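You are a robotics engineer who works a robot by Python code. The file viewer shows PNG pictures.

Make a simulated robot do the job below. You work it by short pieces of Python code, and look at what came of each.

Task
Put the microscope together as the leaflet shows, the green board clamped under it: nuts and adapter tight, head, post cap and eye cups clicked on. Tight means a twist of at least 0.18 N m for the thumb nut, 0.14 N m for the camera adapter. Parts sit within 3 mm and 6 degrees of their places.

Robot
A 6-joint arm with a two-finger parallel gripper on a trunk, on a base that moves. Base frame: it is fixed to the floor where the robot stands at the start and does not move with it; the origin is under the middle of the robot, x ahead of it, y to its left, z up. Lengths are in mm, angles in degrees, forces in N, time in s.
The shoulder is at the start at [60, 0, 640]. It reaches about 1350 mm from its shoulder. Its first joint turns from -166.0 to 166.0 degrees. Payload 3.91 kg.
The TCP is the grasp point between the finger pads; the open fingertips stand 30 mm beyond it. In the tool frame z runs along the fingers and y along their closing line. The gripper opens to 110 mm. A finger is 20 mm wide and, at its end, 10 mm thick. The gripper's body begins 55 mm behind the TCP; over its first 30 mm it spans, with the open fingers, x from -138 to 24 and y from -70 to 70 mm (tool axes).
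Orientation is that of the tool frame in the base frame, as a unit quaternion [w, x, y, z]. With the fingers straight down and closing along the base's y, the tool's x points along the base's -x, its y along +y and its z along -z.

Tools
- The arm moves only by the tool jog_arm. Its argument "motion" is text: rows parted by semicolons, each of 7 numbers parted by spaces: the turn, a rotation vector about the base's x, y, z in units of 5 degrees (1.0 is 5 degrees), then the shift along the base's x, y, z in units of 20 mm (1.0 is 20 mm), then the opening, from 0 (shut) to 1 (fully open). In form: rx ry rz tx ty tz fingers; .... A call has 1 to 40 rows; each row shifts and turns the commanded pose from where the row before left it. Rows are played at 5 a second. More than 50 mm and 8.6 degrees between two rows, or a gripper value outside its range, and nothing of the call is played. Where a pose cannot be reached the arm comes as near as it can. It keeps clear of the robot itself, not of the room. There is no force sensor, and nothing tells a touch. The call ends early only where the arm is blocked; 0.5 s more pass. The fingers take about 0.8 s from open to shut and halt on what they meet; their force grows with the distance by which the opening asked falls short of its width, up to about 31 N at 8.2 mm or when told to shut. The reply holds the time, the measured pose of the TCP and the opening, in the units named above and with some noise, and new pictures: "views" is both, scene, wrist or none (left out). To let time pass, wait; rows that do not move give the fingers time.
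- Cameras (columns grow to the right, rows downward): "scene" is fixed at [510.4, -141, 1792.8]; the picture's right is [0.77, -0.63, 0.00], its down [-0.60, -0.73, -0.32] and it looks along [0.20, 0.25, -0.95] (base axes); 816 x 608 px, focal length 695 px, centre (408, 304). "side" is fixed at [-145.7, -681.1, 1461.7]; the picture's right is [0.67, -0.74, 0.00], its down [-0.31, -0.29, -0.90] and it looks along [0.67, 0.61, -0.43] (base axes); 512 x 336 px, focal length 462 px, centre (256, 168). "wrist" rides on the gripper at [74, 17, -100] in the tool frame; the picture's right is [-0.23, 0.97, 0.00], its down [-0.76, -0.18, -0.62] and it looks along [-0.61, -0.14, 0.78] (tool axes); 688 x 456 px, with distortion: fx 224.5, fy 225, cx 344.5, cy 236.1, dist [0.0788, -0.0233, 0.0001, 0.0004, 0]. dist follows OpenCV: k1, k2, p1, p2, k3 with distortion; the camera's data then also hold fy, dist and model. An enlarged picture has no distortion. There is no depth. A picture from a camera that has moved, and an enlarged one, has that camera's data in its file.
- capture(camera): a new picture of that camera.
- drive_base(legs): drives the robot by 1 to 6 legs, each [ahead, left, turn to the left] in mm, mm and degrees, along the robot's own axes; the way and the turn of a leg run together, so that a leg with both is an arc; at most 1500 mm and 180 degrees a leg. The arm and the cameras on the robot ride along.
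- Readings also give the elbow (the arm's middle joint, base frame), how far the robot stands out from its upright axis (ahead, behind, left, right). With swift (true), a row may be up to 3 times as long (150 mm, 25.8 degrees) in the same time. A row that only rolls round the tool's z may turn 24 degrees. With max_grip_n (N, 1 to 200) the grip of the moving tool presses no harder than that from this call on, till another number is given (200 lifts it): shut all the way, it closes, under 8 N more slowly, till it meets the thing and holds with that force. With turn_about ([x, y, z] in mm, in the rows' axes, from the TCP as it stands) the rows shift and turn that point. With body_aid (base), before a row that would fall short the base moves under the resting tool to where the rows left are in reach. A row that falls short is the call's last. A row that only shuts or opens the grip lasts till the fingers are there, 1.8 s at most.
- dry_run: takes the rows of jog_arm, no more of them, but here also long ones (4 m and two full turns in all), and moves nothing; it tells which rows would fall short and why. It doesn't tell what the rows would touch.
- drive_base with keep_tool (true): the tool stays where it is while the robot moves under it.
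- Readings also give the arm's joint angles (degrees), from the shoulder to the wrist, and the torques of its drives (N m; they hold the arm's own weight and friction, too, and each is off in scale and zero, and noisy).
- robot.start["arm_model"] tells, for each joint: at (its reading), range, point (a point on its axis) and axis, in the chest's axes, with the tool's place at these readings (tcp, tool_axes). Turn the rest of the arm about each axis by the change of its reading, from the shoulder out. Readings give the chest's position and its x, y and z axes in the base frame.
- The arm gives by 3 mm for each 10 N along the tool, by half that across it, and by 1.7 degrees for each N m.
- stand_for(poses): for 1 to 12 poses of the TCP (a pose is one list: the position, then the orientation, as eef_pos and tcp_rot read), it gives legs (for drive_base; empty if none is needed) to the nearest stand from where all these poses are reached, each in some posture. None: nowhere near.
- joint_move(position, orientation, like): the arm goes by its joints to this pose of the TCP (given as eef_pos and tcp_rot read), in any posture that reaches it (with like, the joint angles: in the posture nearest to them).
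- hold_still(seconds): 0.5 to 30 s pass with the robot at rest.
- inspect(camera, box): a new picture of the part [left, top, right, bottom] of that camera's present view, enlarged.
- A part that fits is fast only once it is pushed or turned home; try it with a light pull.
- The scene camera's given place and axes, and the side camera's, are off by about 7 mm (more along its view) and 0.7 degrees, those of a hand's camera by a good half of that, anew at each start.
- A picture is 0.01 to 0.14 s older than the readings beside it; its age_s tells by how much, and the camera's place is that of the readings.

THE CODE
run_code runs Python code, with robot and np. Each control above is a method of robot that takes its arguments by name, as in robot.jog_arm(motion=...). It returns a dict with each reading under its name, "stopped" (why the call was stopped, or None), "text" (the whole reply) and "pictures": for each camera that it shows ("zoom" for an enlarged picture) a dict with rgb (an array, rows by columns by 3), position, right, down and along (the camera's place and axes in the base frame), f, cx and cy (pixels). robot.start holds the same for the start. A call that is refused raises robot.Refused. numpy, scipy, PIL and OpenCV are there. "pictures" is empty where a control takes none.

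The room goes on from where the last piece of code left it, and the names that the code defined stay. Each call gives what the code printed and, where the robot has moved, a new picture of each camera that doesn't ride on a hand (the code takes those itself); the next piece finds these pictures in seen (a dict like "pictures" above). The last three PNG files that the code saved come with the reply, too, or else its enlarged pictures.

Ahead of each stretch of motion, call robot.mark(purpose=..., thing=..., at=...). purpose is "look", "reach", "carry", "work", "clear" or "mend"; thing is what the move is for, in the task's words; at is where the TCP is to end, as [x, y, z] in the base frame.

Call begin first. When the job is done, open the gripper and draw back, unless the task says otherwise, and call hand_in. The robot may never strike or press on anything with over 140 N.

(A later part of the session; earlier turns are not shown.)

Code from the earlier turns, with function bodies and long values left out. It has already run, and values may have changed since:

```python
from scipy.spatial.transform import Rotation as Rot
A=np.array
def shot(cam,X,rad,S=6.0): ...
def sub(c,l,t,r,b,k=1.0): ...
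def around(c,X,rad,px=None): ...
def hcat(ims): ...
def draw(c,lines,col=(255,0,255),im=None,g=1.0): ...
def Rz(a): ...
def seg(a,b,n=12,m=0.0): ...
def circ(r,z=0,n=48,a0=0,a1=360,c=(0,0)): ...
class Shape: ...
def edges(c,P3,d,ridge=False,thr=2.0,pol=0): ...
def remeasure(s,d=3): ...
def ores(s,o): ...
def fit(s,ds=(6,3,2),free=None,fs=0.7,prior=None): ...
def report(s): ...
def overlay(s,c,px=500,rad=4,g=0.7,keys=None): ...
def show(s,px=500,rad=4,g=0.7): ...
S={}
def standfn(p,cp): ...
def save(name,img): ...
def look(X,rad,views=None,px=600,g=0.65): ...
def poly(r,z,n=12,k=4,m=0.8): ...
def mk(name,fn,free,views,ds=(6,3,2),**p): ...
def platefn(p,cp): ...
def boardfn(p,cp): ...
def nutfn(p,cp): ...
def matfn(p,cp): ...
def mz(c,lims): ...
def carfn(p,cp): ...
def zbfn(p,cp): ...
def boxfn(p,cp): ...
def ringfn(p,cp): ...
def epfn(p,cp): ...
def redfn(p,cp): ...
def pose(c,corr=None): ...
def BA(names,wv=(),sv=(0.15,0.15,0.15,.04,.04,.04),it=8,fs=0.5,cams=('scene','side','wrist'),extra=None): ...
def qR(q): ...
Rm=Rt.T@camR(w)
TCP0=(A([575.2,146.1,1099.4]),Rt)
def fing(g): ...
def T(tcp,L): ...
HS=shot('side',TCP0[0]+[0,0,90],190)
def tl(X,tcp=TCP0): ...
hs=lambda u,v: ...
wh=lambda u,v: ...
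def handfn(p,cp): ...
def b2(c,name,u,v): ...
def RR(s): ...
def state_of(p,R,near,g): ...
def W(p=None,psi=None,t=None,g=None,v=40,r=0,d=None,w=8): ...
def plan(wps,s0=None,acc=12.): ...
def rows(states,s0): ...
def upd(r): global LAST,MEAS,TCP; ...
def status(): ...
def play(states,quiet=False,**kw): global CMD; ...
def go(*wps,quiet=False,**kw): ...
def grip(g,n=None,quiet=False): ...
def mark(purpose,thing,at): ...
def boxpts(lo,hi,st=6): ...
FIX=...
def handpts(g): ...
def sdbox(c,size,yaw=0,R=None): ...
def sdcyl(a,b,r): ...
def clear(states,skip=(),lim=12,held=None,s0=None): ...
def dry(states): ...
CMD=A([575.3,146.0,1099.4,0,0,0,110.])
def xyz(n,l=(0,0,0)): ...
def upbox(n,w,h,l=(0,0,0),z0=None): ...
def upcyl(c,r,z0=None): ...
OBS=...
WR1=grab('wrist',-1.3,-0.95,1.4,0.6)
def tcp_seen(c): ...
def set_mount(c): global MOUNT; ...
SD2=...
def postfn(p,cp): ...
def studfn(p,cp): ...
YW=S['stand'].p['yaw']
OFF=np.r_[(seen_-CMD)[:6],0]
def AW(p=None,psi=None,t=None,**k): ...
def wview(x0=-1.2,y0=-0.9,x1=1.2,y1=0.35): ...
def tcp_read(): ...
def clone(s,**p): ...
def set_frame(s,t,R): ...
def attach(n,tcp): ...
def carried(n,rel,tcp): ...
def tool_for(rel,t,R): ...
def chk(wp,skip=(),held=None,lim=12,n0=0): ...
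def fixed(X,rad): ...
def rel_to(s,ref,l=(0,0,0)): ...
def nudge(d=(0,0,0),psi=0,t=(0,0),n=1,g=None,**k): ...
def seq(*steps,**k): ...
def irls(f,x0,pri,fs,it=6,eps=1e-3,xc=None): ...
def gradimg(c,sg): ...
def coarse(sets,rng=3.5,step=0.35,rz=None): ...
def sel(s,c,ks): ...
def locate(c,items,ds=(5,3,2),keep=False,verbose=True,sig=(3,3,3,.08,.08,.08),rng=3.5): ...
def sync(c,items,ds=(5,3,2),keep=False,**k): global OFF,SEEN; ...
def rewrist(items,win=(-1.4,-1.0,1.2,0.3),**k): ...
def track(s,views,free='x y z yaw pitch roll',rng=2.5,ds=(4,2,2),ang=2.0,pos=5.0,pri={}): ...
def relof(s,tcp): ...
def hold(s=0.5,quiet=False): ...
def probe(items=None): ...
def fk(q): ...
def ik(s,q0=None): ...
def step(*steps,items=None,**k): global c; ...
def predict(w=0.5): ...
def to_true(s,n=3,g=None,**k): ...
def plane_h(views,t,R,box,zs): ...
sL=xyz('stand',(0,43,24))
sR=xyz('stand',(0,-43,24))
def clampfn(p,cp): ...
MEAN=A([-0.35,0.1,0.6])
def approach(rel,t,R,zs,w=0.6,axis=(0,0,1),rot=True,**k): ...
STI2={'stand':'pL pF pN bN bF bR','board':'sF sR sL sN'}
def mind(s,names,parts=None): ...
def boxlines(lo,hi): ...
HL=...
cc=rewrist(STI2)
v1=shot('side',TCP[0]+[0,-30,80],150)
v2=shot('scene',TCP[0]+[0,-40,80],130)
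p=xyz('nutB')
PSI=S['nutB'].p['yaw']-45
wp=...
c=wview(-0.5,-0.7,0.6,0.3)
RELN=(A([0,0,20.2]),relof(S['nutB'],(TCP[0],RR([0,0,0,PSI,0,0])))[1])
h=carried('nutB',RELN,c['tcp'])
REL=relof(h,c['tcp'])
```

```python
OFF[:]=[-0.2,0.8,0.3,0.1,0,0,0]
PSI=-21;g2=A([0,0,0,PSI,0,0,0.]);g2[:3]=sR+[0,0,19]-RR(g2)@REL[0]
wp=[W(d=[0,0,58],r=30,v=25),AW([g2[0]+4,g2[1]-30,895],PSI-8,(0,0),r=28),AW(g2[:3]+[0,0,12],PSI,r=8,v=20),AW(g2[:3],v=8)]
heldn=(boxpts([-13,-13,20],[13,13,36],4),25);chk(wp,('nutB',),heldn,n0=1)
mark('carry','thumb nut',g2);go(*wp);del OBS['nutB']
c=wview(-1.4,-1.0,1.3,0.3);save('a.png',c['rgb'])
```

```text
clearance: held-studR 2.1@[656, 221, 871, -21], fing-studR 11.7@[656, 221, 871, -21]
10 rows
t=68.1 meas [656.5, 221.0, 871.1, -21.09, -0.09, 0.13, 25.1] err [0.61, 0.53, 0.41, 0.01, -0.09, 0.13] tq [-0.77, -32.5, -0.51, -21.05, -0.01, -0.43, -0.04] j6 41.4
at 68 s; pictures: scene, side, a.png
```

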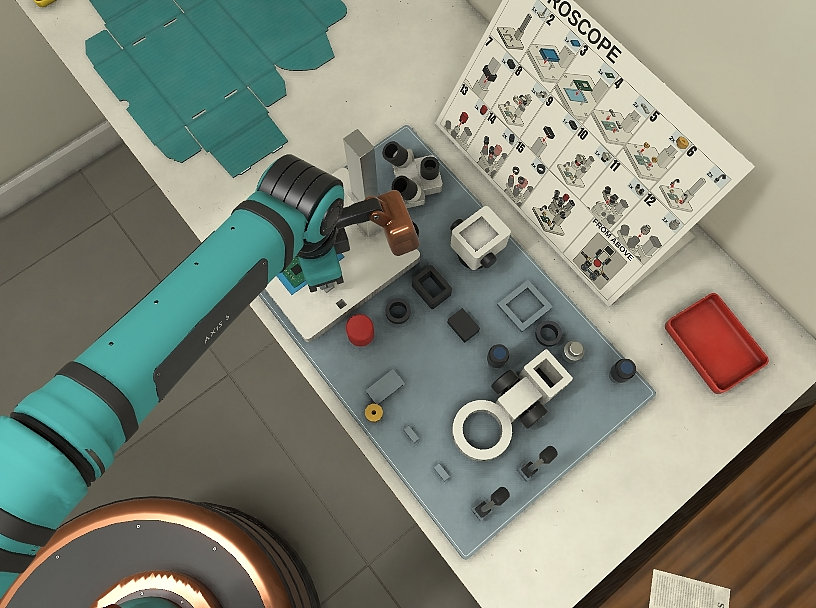

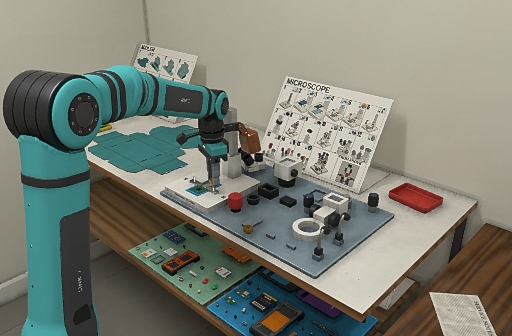

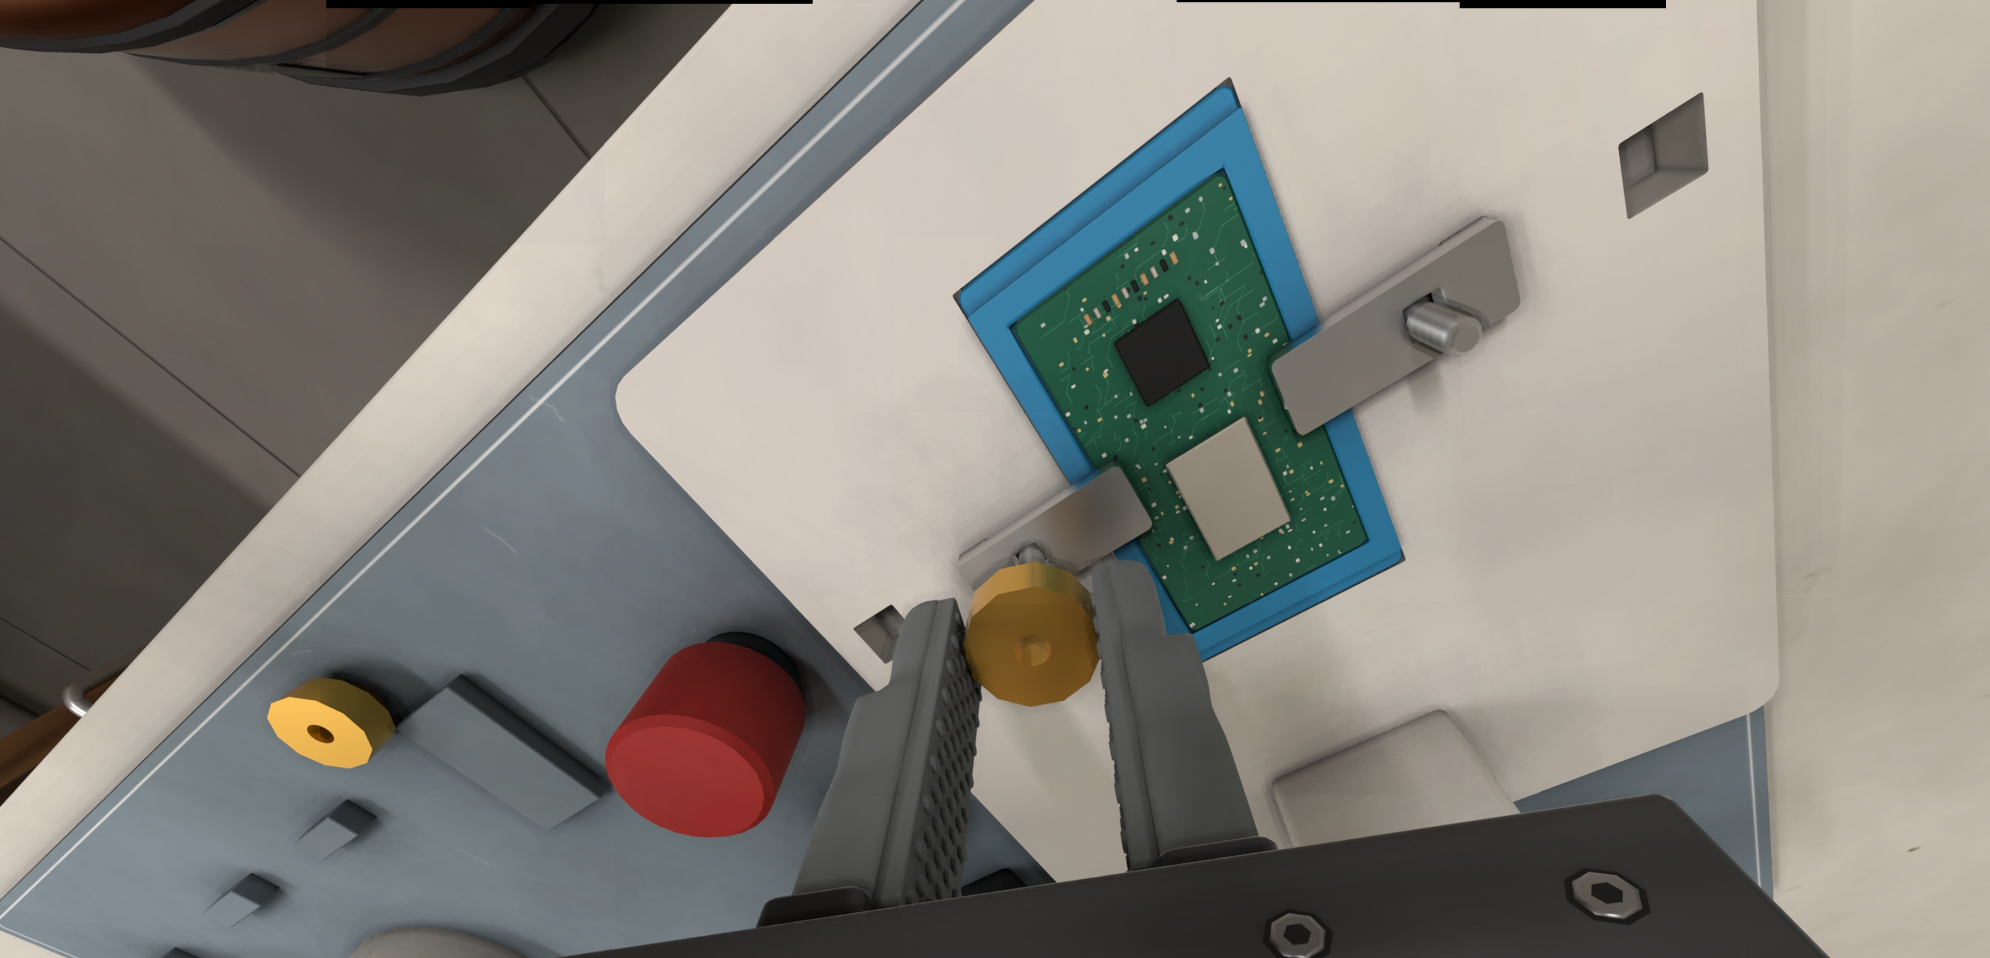

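```python
lib7=r'''
def hand_sdf(tcp,g,heldbox=None):
    p,R=tcp;B=[([0,s*(g/2+5),17],[21,11,27]) for s in(1,-1)]+[([0,s*(g/2+7.5),-25],[21,16,61]) for s in(1,-1)]+[([0,0,-80],[47,112,50]),([-43,0,-77],[38,40,45]),([-112,0,-90],[54,80,70])]
    if heldbox is not None: B.append(heldbox)
    return [sdbox(p+R@A(c_,float),sz,R=R) for c_,sz in B]
HELD=None
def visible(c,X,skip=()):
    p=pose(c)[0];D=p-X;L=np.linalg.norm(D,axis=1,keepdims=True);U=D/L
    ts=np.r_[np.arange(3,30,2.),np.arange(30,330,4.)];P=X[:,None]+U[:,None]*np.minimum(ts[None,:,None],L[:,None]-8);P=P.reshape(-1,3)
    tcp=tcp_seen(c) if c['name']=='wrist' else TCP
    fs=[f for n,f in OBS.items() if n not in('mat','leaflet') and n.split('.')[0] not in skip]+hand_sdf(tcp,MEAS[6],HELD)
    occ=np.zeros(len(X),bool)
    for f in fs: occ|=(f(P).reshape(len(X),-1)<-0.2).any(1)
    return ~occ
def vis_keys(s,c,ks,skip=()):
    cv=s.curves(c);ks=ks.split() if ks else list(cv);X=np.concatenate([cv[k] for k in ks]);v=visible(c,X,skip);o={};i=0
    for k in ks: o[k]=v[i:i+len(cv[k])];i+=len(cv[k])
    return o
def measure(s,c,keys=None,d=4,thr=2.0,ridge=False,mask=None,vis=None):
    s.obs=[o for o in s.obs if o['c'] is not c]
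    cv=s.curves(c);o=dict(c=c,keys=keys,e={},ridge=ridge,thr=thr,mask=mask)
    for k in (keys.split() if keys else cv):
        ok,m,n=edges(c,cv[k],d,ridge,thr)
        if mask is not None: ok&=mask(m,cv[k])
        if vis is not None: ok&=vis[k]
        if ok.sum()>=2: o['e'][k]=(np.where(ok)[0],m[ok],n[ok])
    s.obs.append(o)
def locate(c,items,ds=(5,3,2),keep=False,verbose=True,sig=(3,3,3,.08,.08,.08),rng=3.5):
    c.setdefault('k',np.zeros(6));k=c['k'];k[:]=0
    V={n:vis_keys(S[n],c,ks,(n,)+getattr(S[n],'own',())) for n,ks in items.items()};cs=[]
    for n in items:
        cv=S[n].curves(c);cs+=[cv[k_][v] for k_,v in V[n].items() if v.sum()>=3]
    d=coarse([(c,cs)],rng);k[:3]=-d@c['_R']
    for d in ds:
        for n,ks in items.items(): measure(S[n],c,ks,d,vis=V[n])
        ob=[(S[n],o) for n in items for o in S[n].obs if o['c'] is c]
        def f(x):
            k[:]=x;return np.concatenate([ores(s,o) for s,o in ob])
        x,sd=irls(f,k,sig,max(0.6,d/4),4,xc=np.zeros(6))
    if verbose or sd[:3].max()>0.3: print('view k',k.round(2),'sd',sd[:3].round(2),' '.join('%s:%d/%.2f'%(n,len(ores(s,o)),np.median(abs(ores(s,o)))) for n,(s,o) in zip(items,ob) if len(ores(s,o))))
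    if not keep:
        for n in items: S[n].obs=[o for o in S[n].obs if o['c'] is not c]
'''
open('lib7.py','w').write(lib7);exec(lib7)
STA={'stand':'bN bF bL bR pN pF lF lN lL lR rF rN rL rR','board':'sF sR sL sN'}
HELD=([0,0,28],[26,26,16]);sync(c,STA)
h=carried('nutB',REL,c['tcp']);print(rel_to(h,S['stand']))
track(h,[(c,None)],'x y z yaw',rng=0,pri=dict(z=.2));print(rel_to(h,S['stand']));REL=relof(h,c['tcp']);print(REL[0])
approach(REL,sR,np.eye(3),[17.2,16,14.7,13.3,12],rot=False,w=0.5)
c=rewrist(STA);h=carried('nutB',REL,c['tcp']);track(h,[(c,None)],'x y z yaw',rng=0);print(rel_to(h,S['stand']),relof(h,c['tcp'])[0])
b=shot('side',sR,35);save('a.png',look(sR,25,[c,b],500))
```

```text
view k [-0.08  1.91 -0.6   0.02  0.01  0.08] sd [0.1  0.1  0.06] stand:111/0.13 board:32/0.54
seen [657.08 220.56 871.13 -21.05   0.13   0.16  25.1 ] seen-meas [ 0.58 -0.44  0.03  0.04  0.22  0.03] seen-cmd [1.18 0.09 0.44 0.05 0.13 0.16]
[  1.34 -43.64  43.14  25.08   0.09   0.18]
x=656.28(0.07) y=220.92(0.05) z=851.15(0.13) yaw=23.96(0.56) | wrist:63/0.21
[  1.34 -43.63  43.14  24.97   0.09   0.18]
[ 0.80247848  0.02578875 19.98771108]
t=69.5 meas [656.6, 221.6, 863.3, -21.09, -0.07, 0.25, 25.1] err [1.27, 0.48, -0.17, 0.01, -0.07, 0.25] tq [0.62, -31.56, -0.6, -20.29, -0.2, -0.74, -0.16] j6 41.5 
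view k [-0.03  0.64 -0.32  0.04  0.01  0.02] sd [0.09 0.1  0.06] stand:109/0.16 board:32/0.70
seen [656.57 220.68 863.4  -21.08   0.1    0.29  25.1 ] seen-meas [-0.03 -0.92  0.1   0.01  0.17  0.05] seen-cmd [ 1.24 -0.44 -0.07  0.02  0.1   0.29]
x=655.68(0.09) y=221.05(0.07) z=843.50(0.17) yaw=23.94(0.55) | wrist:66/0.23
[  0.74 -43.51  35.5   24.95   0.23   0.21] [ 0.85230721  0.02645968 19.90038706]
at 69 s; pictures: scene, side, a.png
```

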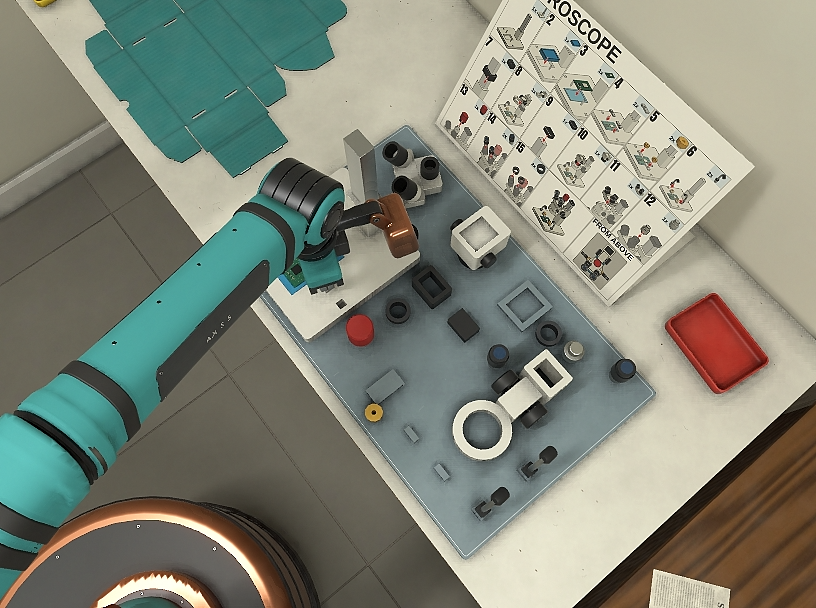

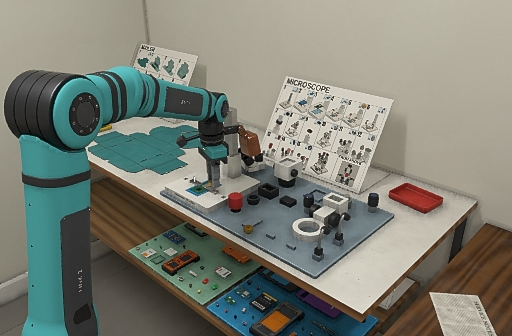

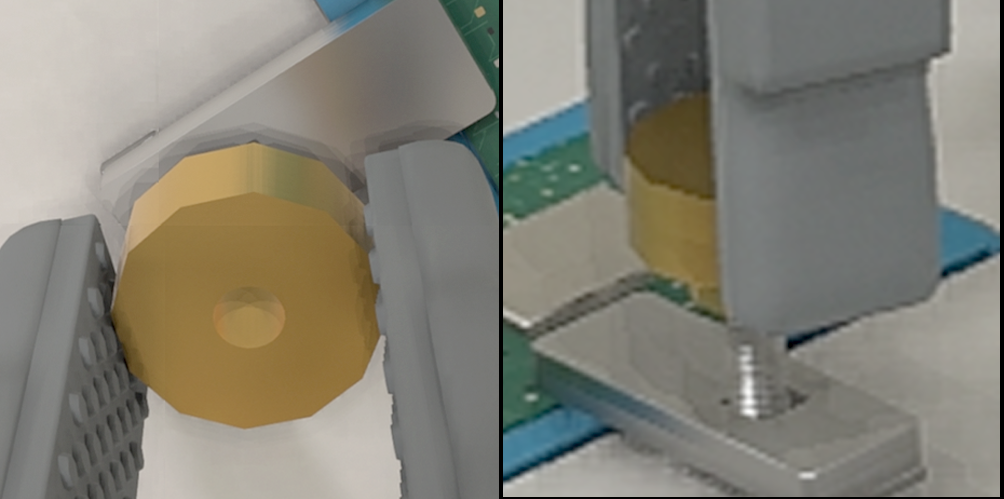

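```python
def nutstate(name='nutB',rel=None,verbose=False,**k):
    global c,h
    c=rewrist(STA,verbose=False);h=carried(name,REL if rel is None else rel,c['tcp']);track(h,[(c,None)],'x y z yaw',**{'rng':0,**k});r_=rel_to(h,S['stand']);print('   nut',r_,'in hand',relof(h,c['tcp'])[0].round(2));return r_
for z in (7.5,3.5,0):
    z0=h.p['z']-sR[2]
    approach(REL,sR,np.eye(3),[z0+(z-z0)/2,z],rot=False,w=0.7 if z==7.5 else 0.5)
    r_=nutstate()
    if r_[2]-24-z>1.2: break
b=shot('side',sR,35);save('a.png',look(sR-[0,0,5],25,[c,b],500))
```

```text
t=70.1 meas [655.6, 221.7, 861.1, -21.09, 0.04, 0.23, 25.1] err [0.57, 0.2, 1.74, 0.01, 0.04, 0.23] tq [1.34, -31.14, -0.39, -19.91, -0.22, -0.78, -0.04] j6 41.5 
seen [656.51 220.82 860.82 -21.1    0.04   0.25  25.1 ] seen-meas [ 0.91 -0.88 -0.28 -0.01 -0.01  0.02] seen-cmd [ 1.48 -0.68  1.46  0.    0.04  0.25]
x=655.65(0.09) y=221.16(0.07) z=840.91(0.18) yaw=23.92(0.57) | wrist:64/0.24
   nut [  0.71 -43.4   32.9   24.92   0.21   0.13] in hand [ 0.84  0.02 19.92]
at 70 s; pictures: scene, side, a.png
```

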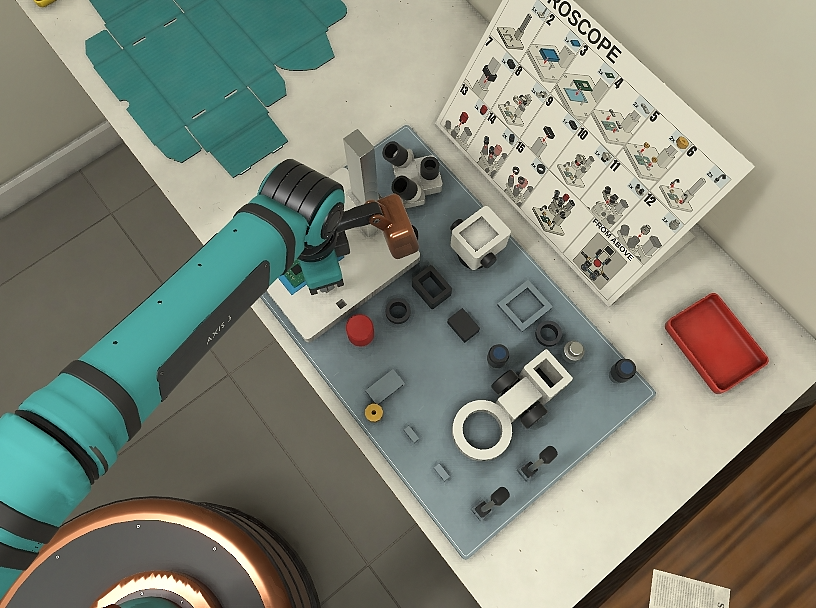

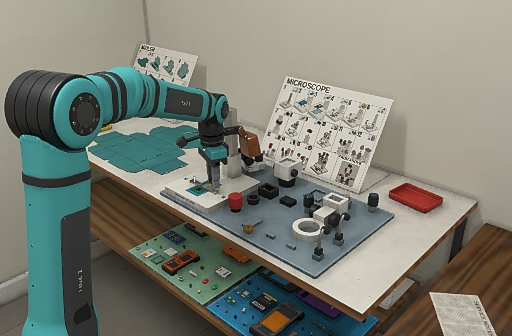

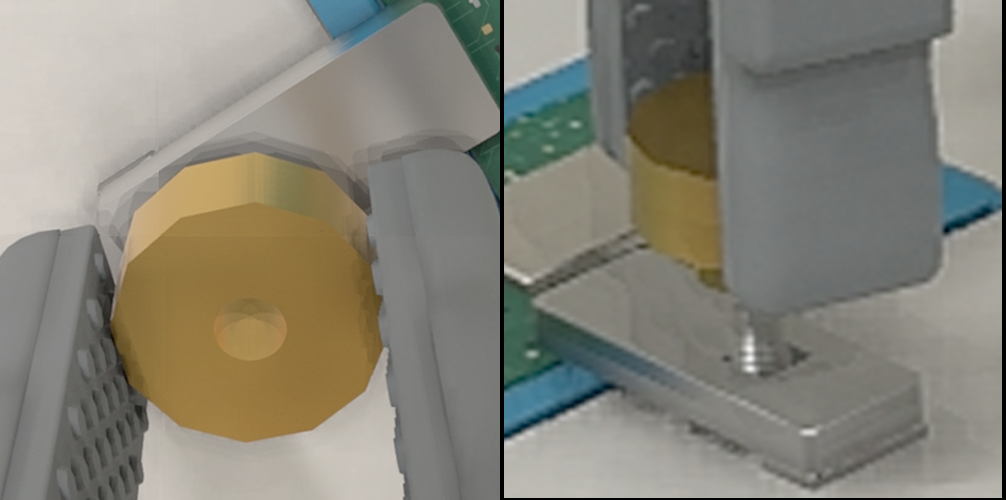

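```python
a=shot('scene',sR,35)
t,R=h.frame();L=[circ(13,0)@R.T+t,circ(13,-10)@R.T+t,circ(7,-16)@R.T+t]
L2=[circ(3,z)+sR for z in(0,-10,-17)]
save('a.png',hcat([draw(v,L2,(0,255,0),draw(v,L,g=.6)) for v in(around(b,sR,22,700),around(a,sR,28,700))]))
```

```text
at 70 s; pictures: a.png
```

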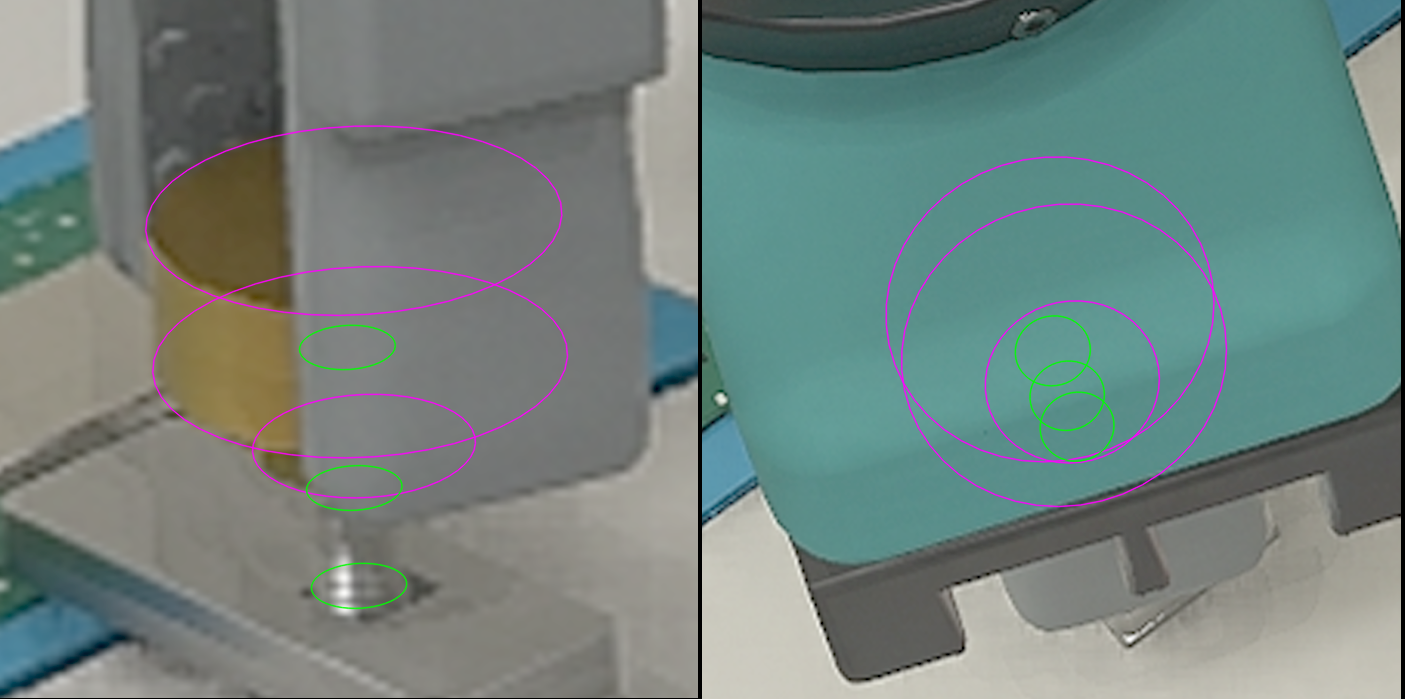

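```python
seq((-1.1,0.55,-0.5),(0,0,-1.7))
r_=nutstate()
b=shot('side',sR,35);save('a.png',look(sR-[0,0,5],25,[c,b],400))
```

```text
t=70.9 meas [655.0, 222.6, 857.4, -21.09, -0.09, 0.13, 25.1] err [1.06, 0.53, 0.24, 0.01, -0.09, 0.13] tq [0.57, -31.89, -0.19, -20.7, 0.2, -0.31, -0.13] j6 41.7 
seen [655.51 221.77 857.18 -21.1   -0.02   0.17  25.1 ] seen-meas [ 0.51 -0.83 -0.22 -0.01  0.07  0.03] seen-cmd [ 1.58 -0.3   0.02 -0.   -0.02  0.17]
x=654.65(0.09) y=222.11(0.07) z=837.31(0.18) yaw=23.87(0.57) | wrist:67/0.23
   nut [ -0.31 -42.47  29.3   24.87   0.16   0.05] in hand [ 0.87  0.03 19.87]
at 71 s; pictures: scene, side, a.png
```

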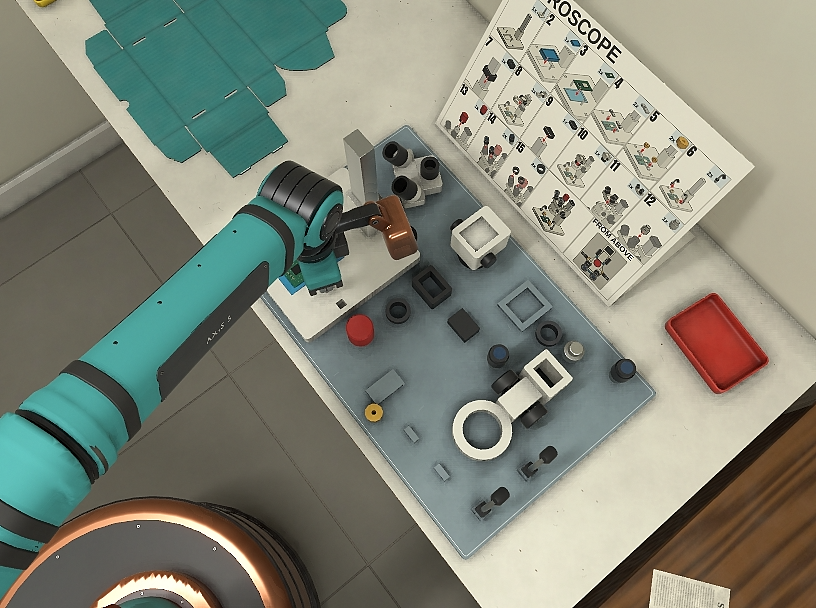

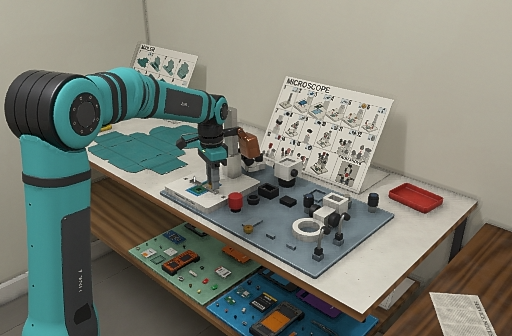

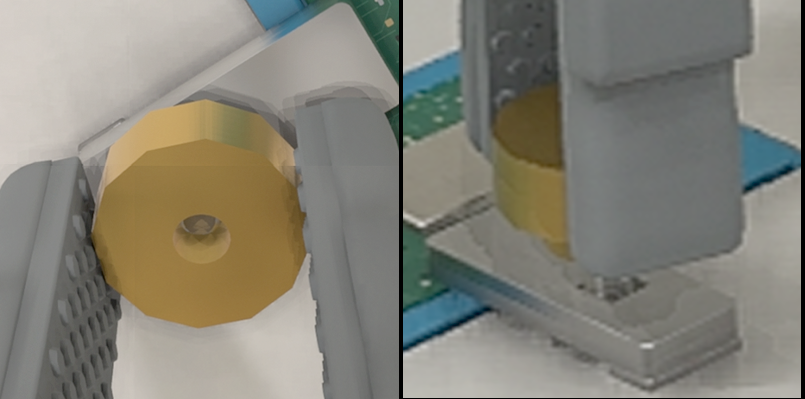

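```python
seq((0.3,-0.4,-2),(0,0,-2),(0,0,-1.5))
r_=nutstate()
b=shot('side',sR,35);save('a.png',look(sR-[0,0,5],25,[c,b],400))
```

```text
t=71.7 meas [655.1, 222.0, 854.2, -21.09, -0.09, 0.13, 25.1] err [0.87, 0.33, 2.54, 0.01, -0.09, 0.13] tq [1.62, -30.42, -0.77, -17.17, -0.22, -0.17, -0.13] j6 41.5 
seen [655.73 221.12 854.54 -21.02   0.09   0.18  25.1 ] seen-meas [ 0.63 -0.88  0.34  0.07  0.18  0.05] seen-cmd [ 1.51 -0.55  2.87  0.08  0.09  0.18]
x=654.89(0.09) y=221.51(0.07) z=834.72(0.18) yaw=23.46(0.56) | wrist:68/0.24
   nut [ -0.06 -43.07  26.71  24.46   0.13   0.16] in hand [ 0.86  0.05 19.82]
at 72 s; pictures: scene, side, a.png
```

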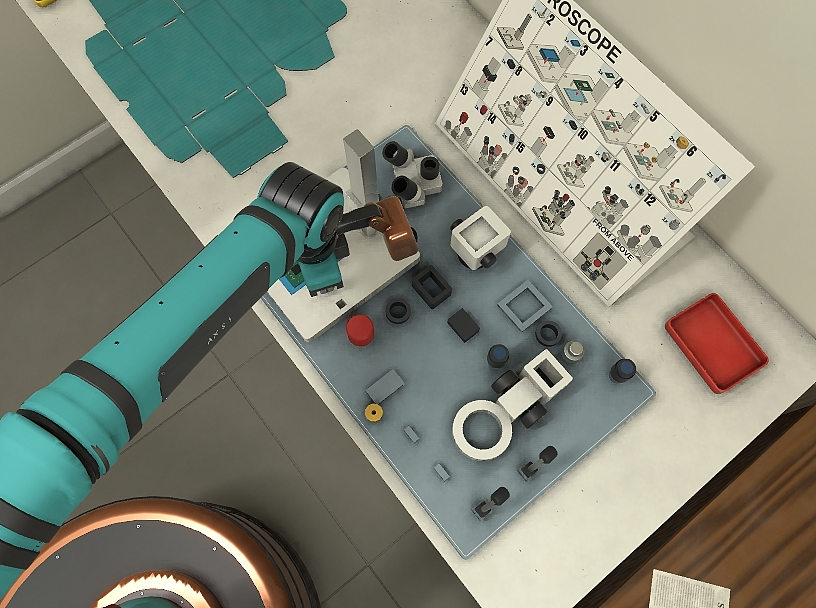

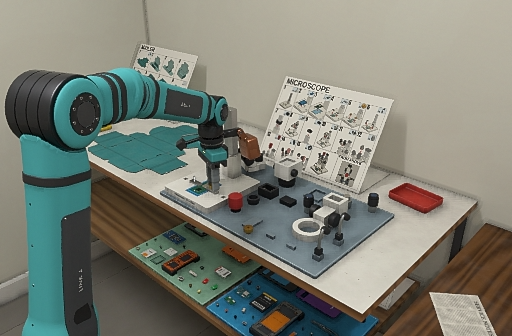

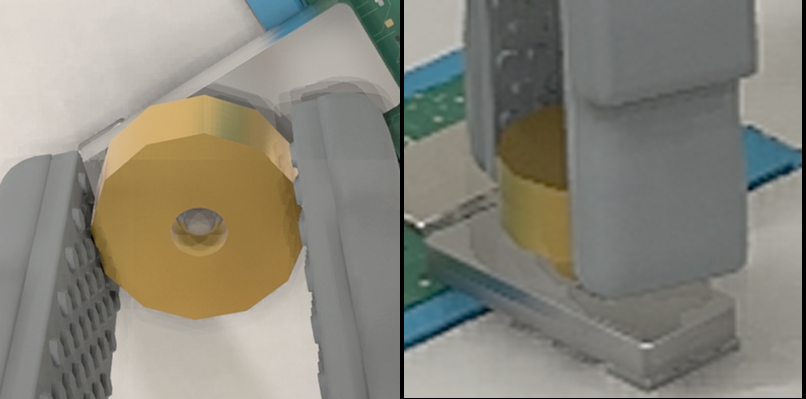

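```python
def roll(dpsi,step=22,about=None,g=None,quiet=False,**k):
    """pure roll about the tool's z (or about a vertical line through 'about', from the TCP)"""
    global CMD
    n=int(np.ceil(abs(dpsi)/step));w=np.ones(n)
    if n>2: w=np.r_[0.6,np.ones(n-1),0.5]
    z=-RR(CMD)[:,2];gg=CMD[6] if g is None else g
    txt='; '.join(' '.join('%.5f'%x for x in(*(z*dpsi*a/w.sum()/5),0,0,0,gg/110)) for a in w)
    if about is not None: k['turn_about']=[float(x) for x in about]
    r=robot.jog_arm(motion=txt,**k);CMD=CMD.copy();CMD[3]+=dpsi;CMD[6]=gg
    if about is not None: CMD[:3]+=A(about)-Rot.from_rotvec(z*np.radians(dpsi)).as_matrix()@A(about)
    upd(r)
    if r['stopped']: print(r['text'])
    if not quiet: status()
def ecc():
    e=c['tcp'][1]@relof(h,c['tcp'])[0]*[1,1,0];return RR(SEEN)@(relof(h,c['tcp'])[0]*[1,1,0])
mark('work','thumb nut',CMD[:3])
REL=relof(h,c['tcp']);roll(-114,about=ecc())
r_=nutstate(rng=1.5)
b=shot('side',sR,35);save('a.png',look(sR-[0,0,5],30,[c,b],500))
```

```text
t=73.6 meas [654.6, 221.9, 853.3, -134.82, 0.15, -0.06, 25.1] err [1.8, 0.45, 1.64, 0.28, 0.15, -0.06] tq [1.42, -29.2, -0.65, -15.53, 0.27, 0.6, -0.03] j6 155.4 
seen [ 654.26  221.07  854.2  -134.84    0.08   -0.25   25.1 ] seen-meas [-0.34 -0.83  0.9  -0.02 -0.07 -0.19] seen-cmd [ 1.46 -0.39  2.53  0.26  0.08 -0.25]
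x=655.03(0.10) y=221.67(0.06) z=834.50(0.18) yaw=-90.46(0.61) | wrist:67/0.28
   nut [  0.07 -42.9   26.49 -89.46   0.08   0.25] in hand [ 0.89  0.07 19.7 ]
at 74 s; pictures: scene, side, a.png
```

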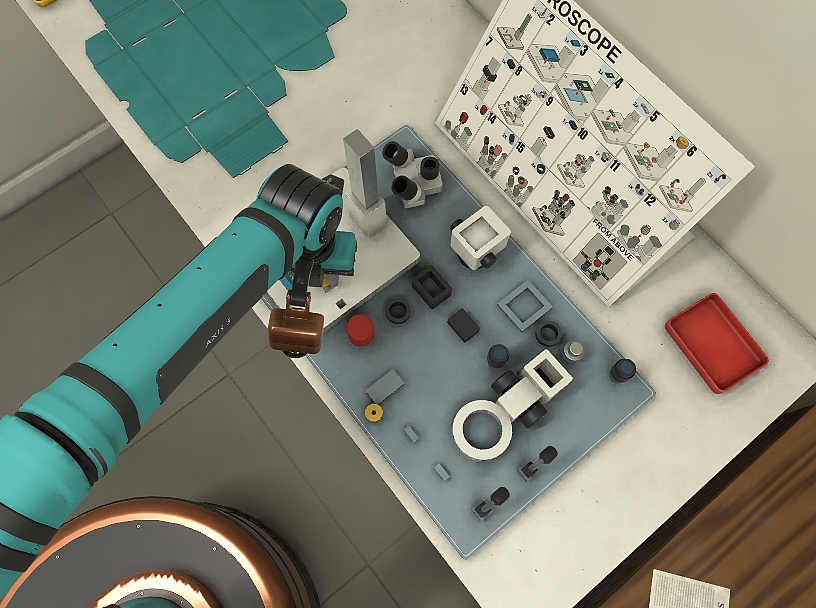

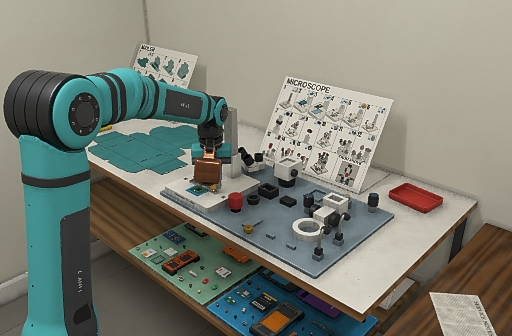

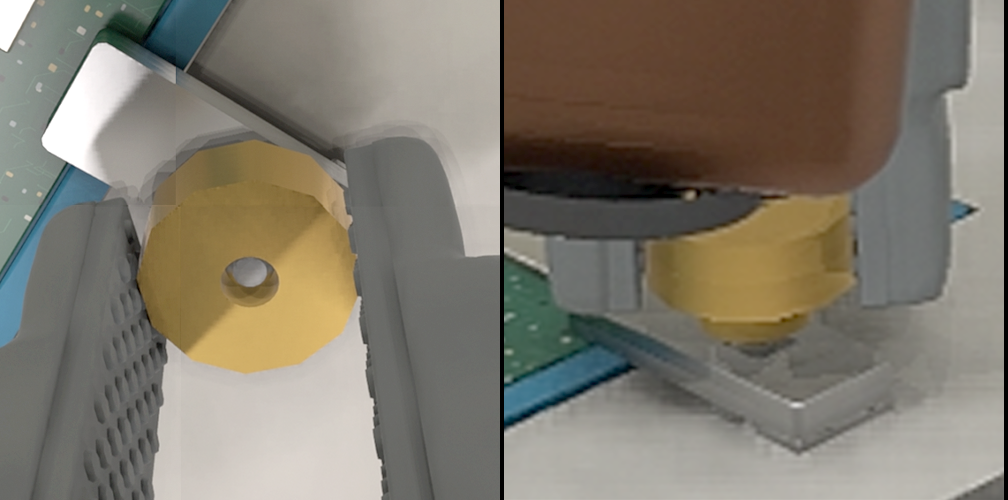

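```python
HELD=None
nut=clone(h)
def nutlook(n,**k):
    global c
    c=rewrist(STA,verbose=False);track(n,[(c,None)],'z yaw',rng=0,ds=(4,3,2),ang=8,**k);print('   nut',rel_to(n,S['stand']),'in hand',relof(n,c['tcp'])[0].round(2))
s=CMD.copy();s[6]=33;play([s])
s=CMD.copy();s[:3]+=[0.4,0.5,0]
CMD_=CMD.copy()
roll(120,about=[0.3,0.4,0])
nut.p.update(x=sR[0],y=sR[1],pitch=0,roll=0);nutlook(nut)
save('a.png',look(sR-[0,0,5],30,[c],500))
```

```text
t=74.2 meas [653.4, 222.4, 852.5, -135.08, -0.19, 0.17, 32.9] err [0.6, 0.95, 0.84, 0.02, -0.19, 0.17] tq [0.06, -31.66, -0.97, -20.56, 0.16, -0.25, -0.16] j6 155.6 
t=76.1 meas [653.3, 221.1, 853.1, -14.82, -0.31, 0.27, 32.9] err [-0.3, -0.69, 1.44, 0.28, -0.31, 0.27] tq [1.02, -32.04, -0.3, -19.11, 0.1, -0.52, -0.18] j6 35.4 
seen [653.96 220.86 853.   -14.75  -0.16   0.27  32.9 ] seen-meas [ 0.66 -0.24 -0.1   0.07  0.15 -0.01] seen-cmd [ 0.37 -0.94  1.34  0.35 -0.16  0.27]
z=834.36(0.04) yaw=-90.24(0.60) | wrist:72/0.40
   nut [ -0.   -43.    26.35 -89.23   0.     0.  ] in hand [-0.84  1.02 18.64]
at 76 s; pictures: scene, side, a.png
```

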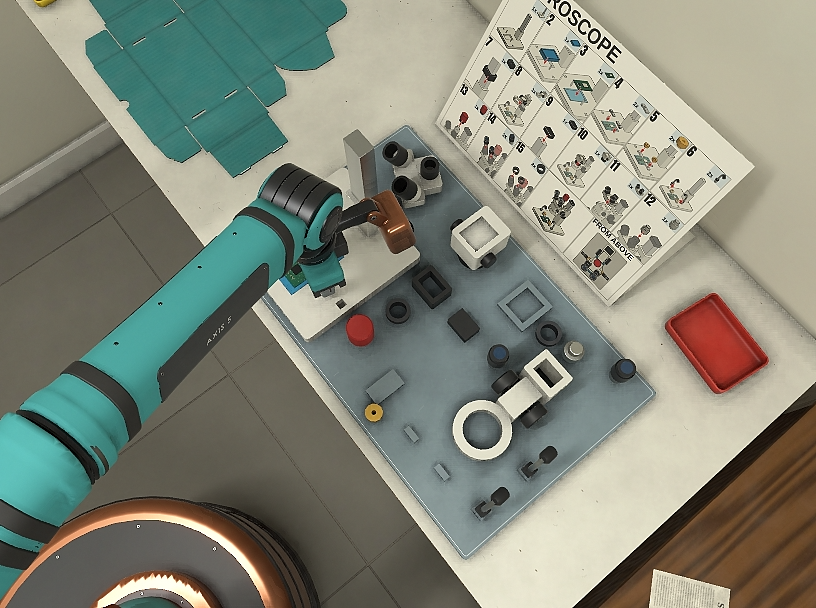

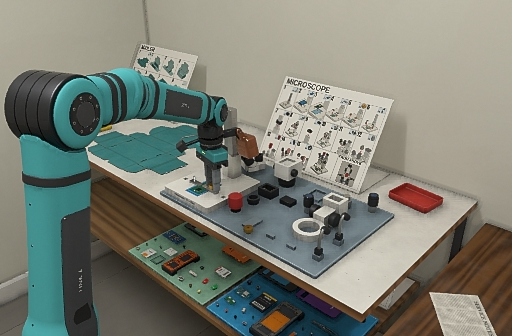

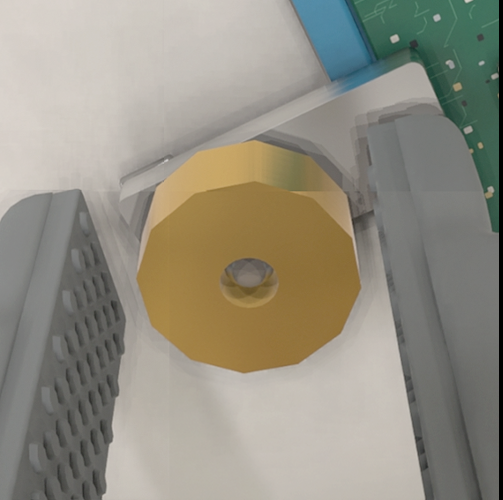

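```python
def rollrows(s,d,g=None):
    n=int(np.ceil(abs(d)/23.5-1e-6));w=np.ones(n)
    if n>2: w=np.r_[0.7,np.ones(n-1),0.5] if abs(d)/(n+0.2)<23.5 else np.r_[0.6,np.ones(n),0.4]
    o=[]
    for a in np.cumsum(w)/w.sum():
        e=s.copy();e[3]+=d*a
        if g is not None:e[6]=g
        o.append(e)
    return o
def G(s,g):
    e=s.copy();e[6]=g;return e
def stroke(d=120,back=120,op=33,first=True):
    st=[G(CMD,0)] if first else [];s=G(CMD,0);st+=rollrows(s,-d)
    if back: s=st[-1];st+=[s.copy(),G(s,op)];st+=rollrows(st[-1],back)
    play(st)
seq((0.8,0.55,0))
stroke();nutlook(nut)
stroke();nutlook(nut)
save('a.png',look(sR-[0,0,5],30,[c],400))
```

```text
t=76.8 meas [654.2, 223.6, 853.8, -15.17, -0.21, 0.14, 32.9] err [-0.2, 1.27, 2.14, -0.07, -0.21, 0.14] tq [0.42, -31.71, 0.09, -19.13, 0.06, -0.56, -0.13] j6 35.8 
t=81.2 meas [655.4, 221.6, 852.2, -14.82, 0.0, 0.0, 33.0] err [1.0, -0.73, 0.54, 0.28, 0.0, 0.0] tq [0.61, -32.69, -0.09, -20.15, -0.03, -0.49, -0.09] j6 35.3 
seen [655.56 221.14 852.69 -14.75   0.09   0.11  33.  ] seen-meas [ 0.16 -0.46  0.49  0.07  0.09  0.11] seen-cmd [ 1.16 -1.19  1.02  0.35  0.09  0.11]
z=834.05(0.04) yaw=-84.09(0.70) | wrist:72/0.61
   nut [ -0.   -43.    26.04 -83.08   0.     0.  ] in hand [ 0.66  0.25 18.64]
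t=85.8 meas [654.6, 221.8, 851.4, -14.93, -0.01, -0.11, 32.4] err [0.2, -0.53, -0.26, 0.17, -0.01, -0.11] tq [0.69, -31.37, -0.06, -19.85, 0.1, -0.55, 0.03] j6 35.4 
seen [654.76 221.48 852.22 -14.83   0.06   0.05  32.4 ] seen-meas [ 0.16 -0.32  0.82  0.1   0.08  0.16] seen-cmd [ 0.35 -0.85  0.55  0.27  0.06  0.05]
z=833.68(0.04) yaw=-83.76(0.66) | wrist:72/0.58
   nut [ -0.   -43.    25.67 -82.75   0.     0.  ] in hand [-0.18  0.13 18.53]
at 86 s; pictures: scene, side, a.png
```

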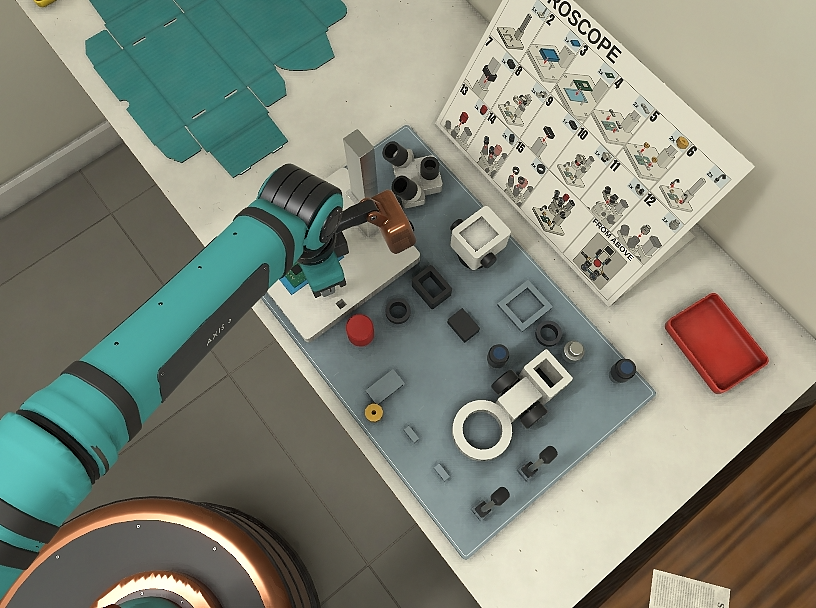

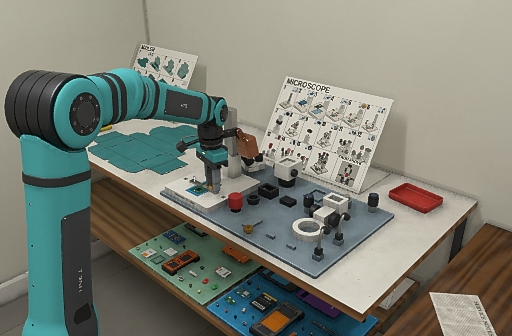

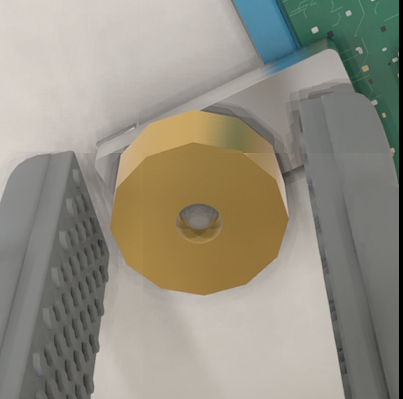

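```python
def tighten(d=120): play([G(CMD,0)]+rollrows(G(CMD,0),-d),quiet=True)
def back(d=120,op=33): play([G(CMD,op)]+rollrows(G(CMD,op),d),quiet=True)
def nutq(n):
    global c
    c=rewrist_q(STA);import io,contextlib
    with contextlib.redirect_stdout(io.StringIO()): track(n,[(c,None)],'z yaw',rng=0,ds=(5,3,2),ang=10)
    return rel_to(n,S['stand'])[2],relof(n,c['tcp'])[0].round(2),(n.p['yaw']-SEEN[3])%30-15
def rewrist_q(items,**k):
    import io,contextlib
    with contextlib.redirect_stdout(io.StringIO()): return rewrist(items,**k)
def rundown(nut,nmax,zstop):
    for i in range(nmax):
        tighten();tq=LAST['joint torques'][6];gap=MEAS[6];ep=(MEAS-CMD)[3]
        if tq>0.17 or gap>25.6: print('resistance',tq,gap,ep);return
        back();nut.p['z']-=0.333;nut.p['yaw']=CMD[3]+15;z,e,dy=nutq(nut)
        print('stroke',i,'tq',tq,'gap',gap,'lag %.2f'%ep,'z',z,'in hand',e,'flat off %.1f'%dy)
        if z<zstop: return
rundown(nut,8,23.35)
b=shot('side',sR,35);save('a.png',look(sR-[0,0,5],30,[c,b],500))
```

```text
stroke 0 tq -0.07 gap 24.6 lag -0.23 z 25.34 in hand [ 0.29 -0.34 18.96] flat off 5.1
stroke 1 tq -0.12 gap 23.1 lag 0.13 z 25.01 in hand [ 0.05 -0.49 19.17] flat off 6.1
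stroke 2 tq -0.04 gap 24.4 lag 0.13 z 24.67 in hand [ 0.65  0.61 19.73] flat off 6.0
stroke 3 tq -0.18 gap 24.7 lag -0.13 z 24.41 in hand [-0.53  0.01 19.65] flat off 6.2
stroke 4 tq -0.05 gap 23.0 lag -0.23 z 24.03 in hand [ 0.42  0.17 21.24] flat off 6.2
stroke 5 tq -0.2 gap 24.5 lag -0.13 z 23.7 in hand [ 0.82 -0.25 20.84] flat off 6.0
stroke 6 tq -0.09 gap 24.8 lag -0.13 z 23.36 in hand [-0.05  0.26 20.31] flat off 6.0
stroke 7 tq -0.09 gap 23.3 lag 0.02 z 23.05 in hand [-0.36  0.04 21.24] flat off 5.9
at 123 s; pictures: scene, side, a.png
```

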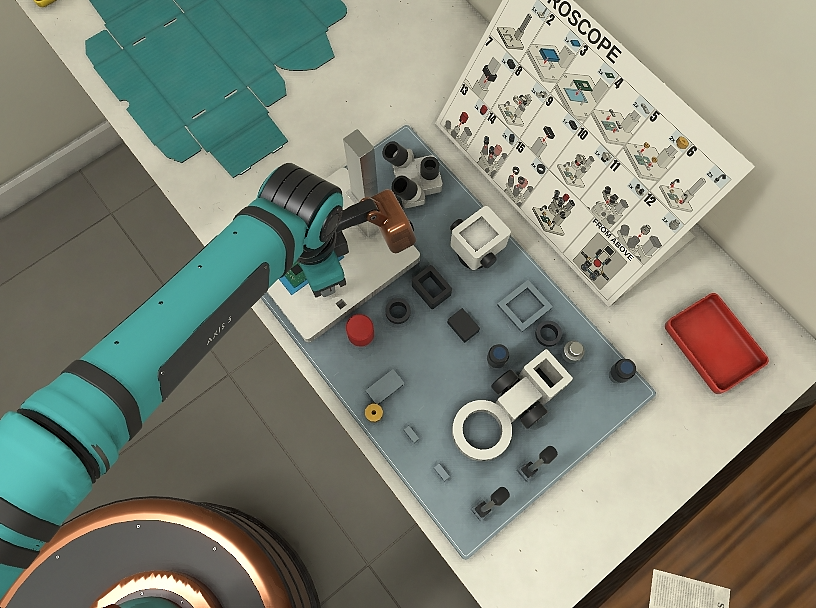

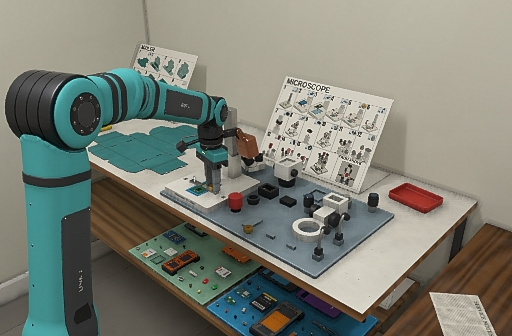

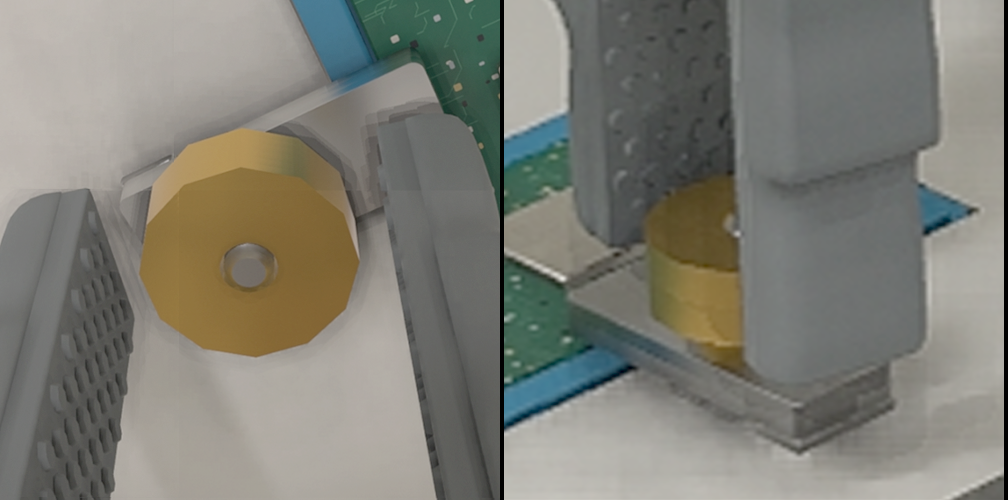

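```python
tighten(75);status()
for i in range(3):
    if LAST['joint torques'][6]>0.08: break
    play(rollrows(CMD,-15))
```

```text
t=125.5 meas [655.4, 221.2, 851.9, -89.84, 0.16, 0.0, 24.3] err [1.0, -1.13, 0.24, 0.26, 0.16, 0.0] tq [-0.39, -33.34, -0.14, -22.09, -0.03, -0.33, -0.19] j6 110.4 
t=126.2 meas [654.8, 223.0, 851.6, -105.21, 0.09, 0.07, 24.3] err [0.4, 0.67, -0.06, -0.11, 0.09, 0.07] tq [0.23, -33.33, -0.12, -21.47, -0.08, -0.65, -0.08] j6 125.6 
t=127.4 meas [654.9, 223.0, 851.6, -120.0, 0.04, 0.16, 24.3] err [0.5, 0.67, -0.06, 0.1, 0.04, 0.16] tq [0.9, -36.02, -0.98, -24.43, -0.24, -0.45, 0.01] j6 140.5 
t=128.1 meas [655.0, 223.0, 851.6, -134.82, 0.02, 0.26, 24.3] err [0.6, 0.67, -0.06, 0.28, 0.02, 0.26] tq [0.84, -37.03, -0.02, -25.1, 0.03, -0.37, -0.14] j6 155.4
at 128 s; pictures: scene, side
```

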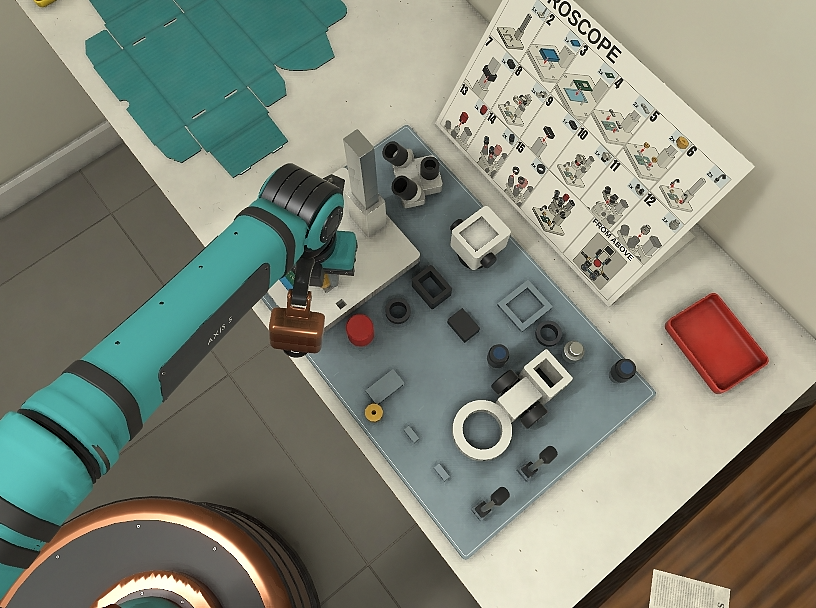

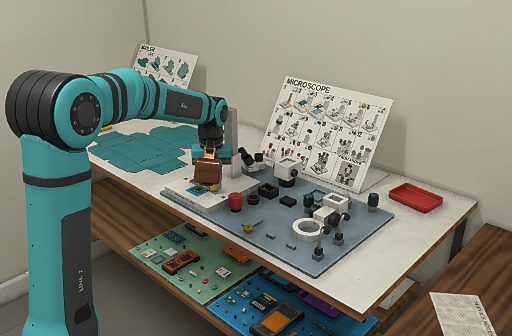

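```python
back();nut.p['z']-=0.333;nut.p['yaw']=CMD[3]+21;print(nutq(nut))
s=G(CMD,33);s[2]-=1.0;play([s,G(s,0)]+rollrows(G(s,0),-20))
for i in range(7):
    if LAST['joint torques'][6]>0.08: break
    play(rollrows(CMD,-14))
```

```text
(np.float64(22.71), array([-0.25,  0.19, 22.08]), np.float64(6.497991229186368))
t=132.4 meas [652.4, 222.0, 853.2, -34.91, 0.14, 0.07, 24.5] err [-2.0, -0.33, 2.54, 0.19, 0.14, 0.07] tq [1.47, -28.86, -0.88, -17.89, -0.21, -0.35, -0.01] j6 55.5 
t=133.0 meas [655.1, 223.4, 851.3, -48.77, 0.1, -0.05, 23.3] err [0.7, 1.07, 0.64, 0.33, 0.1, -0.05] tq [0.68, -30.22, -0.72, -18.93, -0.13, -0.52, -0.01] j6 69.3 
t=133.7 meas [655.2, 223.3, 851.2, -62.67, -0.04, 0.16, 23.1] err [0.8, 0.97, 0.54, 0.43, -0.04, 0.16] tq [0.65, -30.64, 0.26, -18.44, -0.03, -0.59, 0.12] j6 83.2
at 134 s; pictures: scene, side, 2136_zoom.png, 2137_zoom.png, 2138_zoom.png
```

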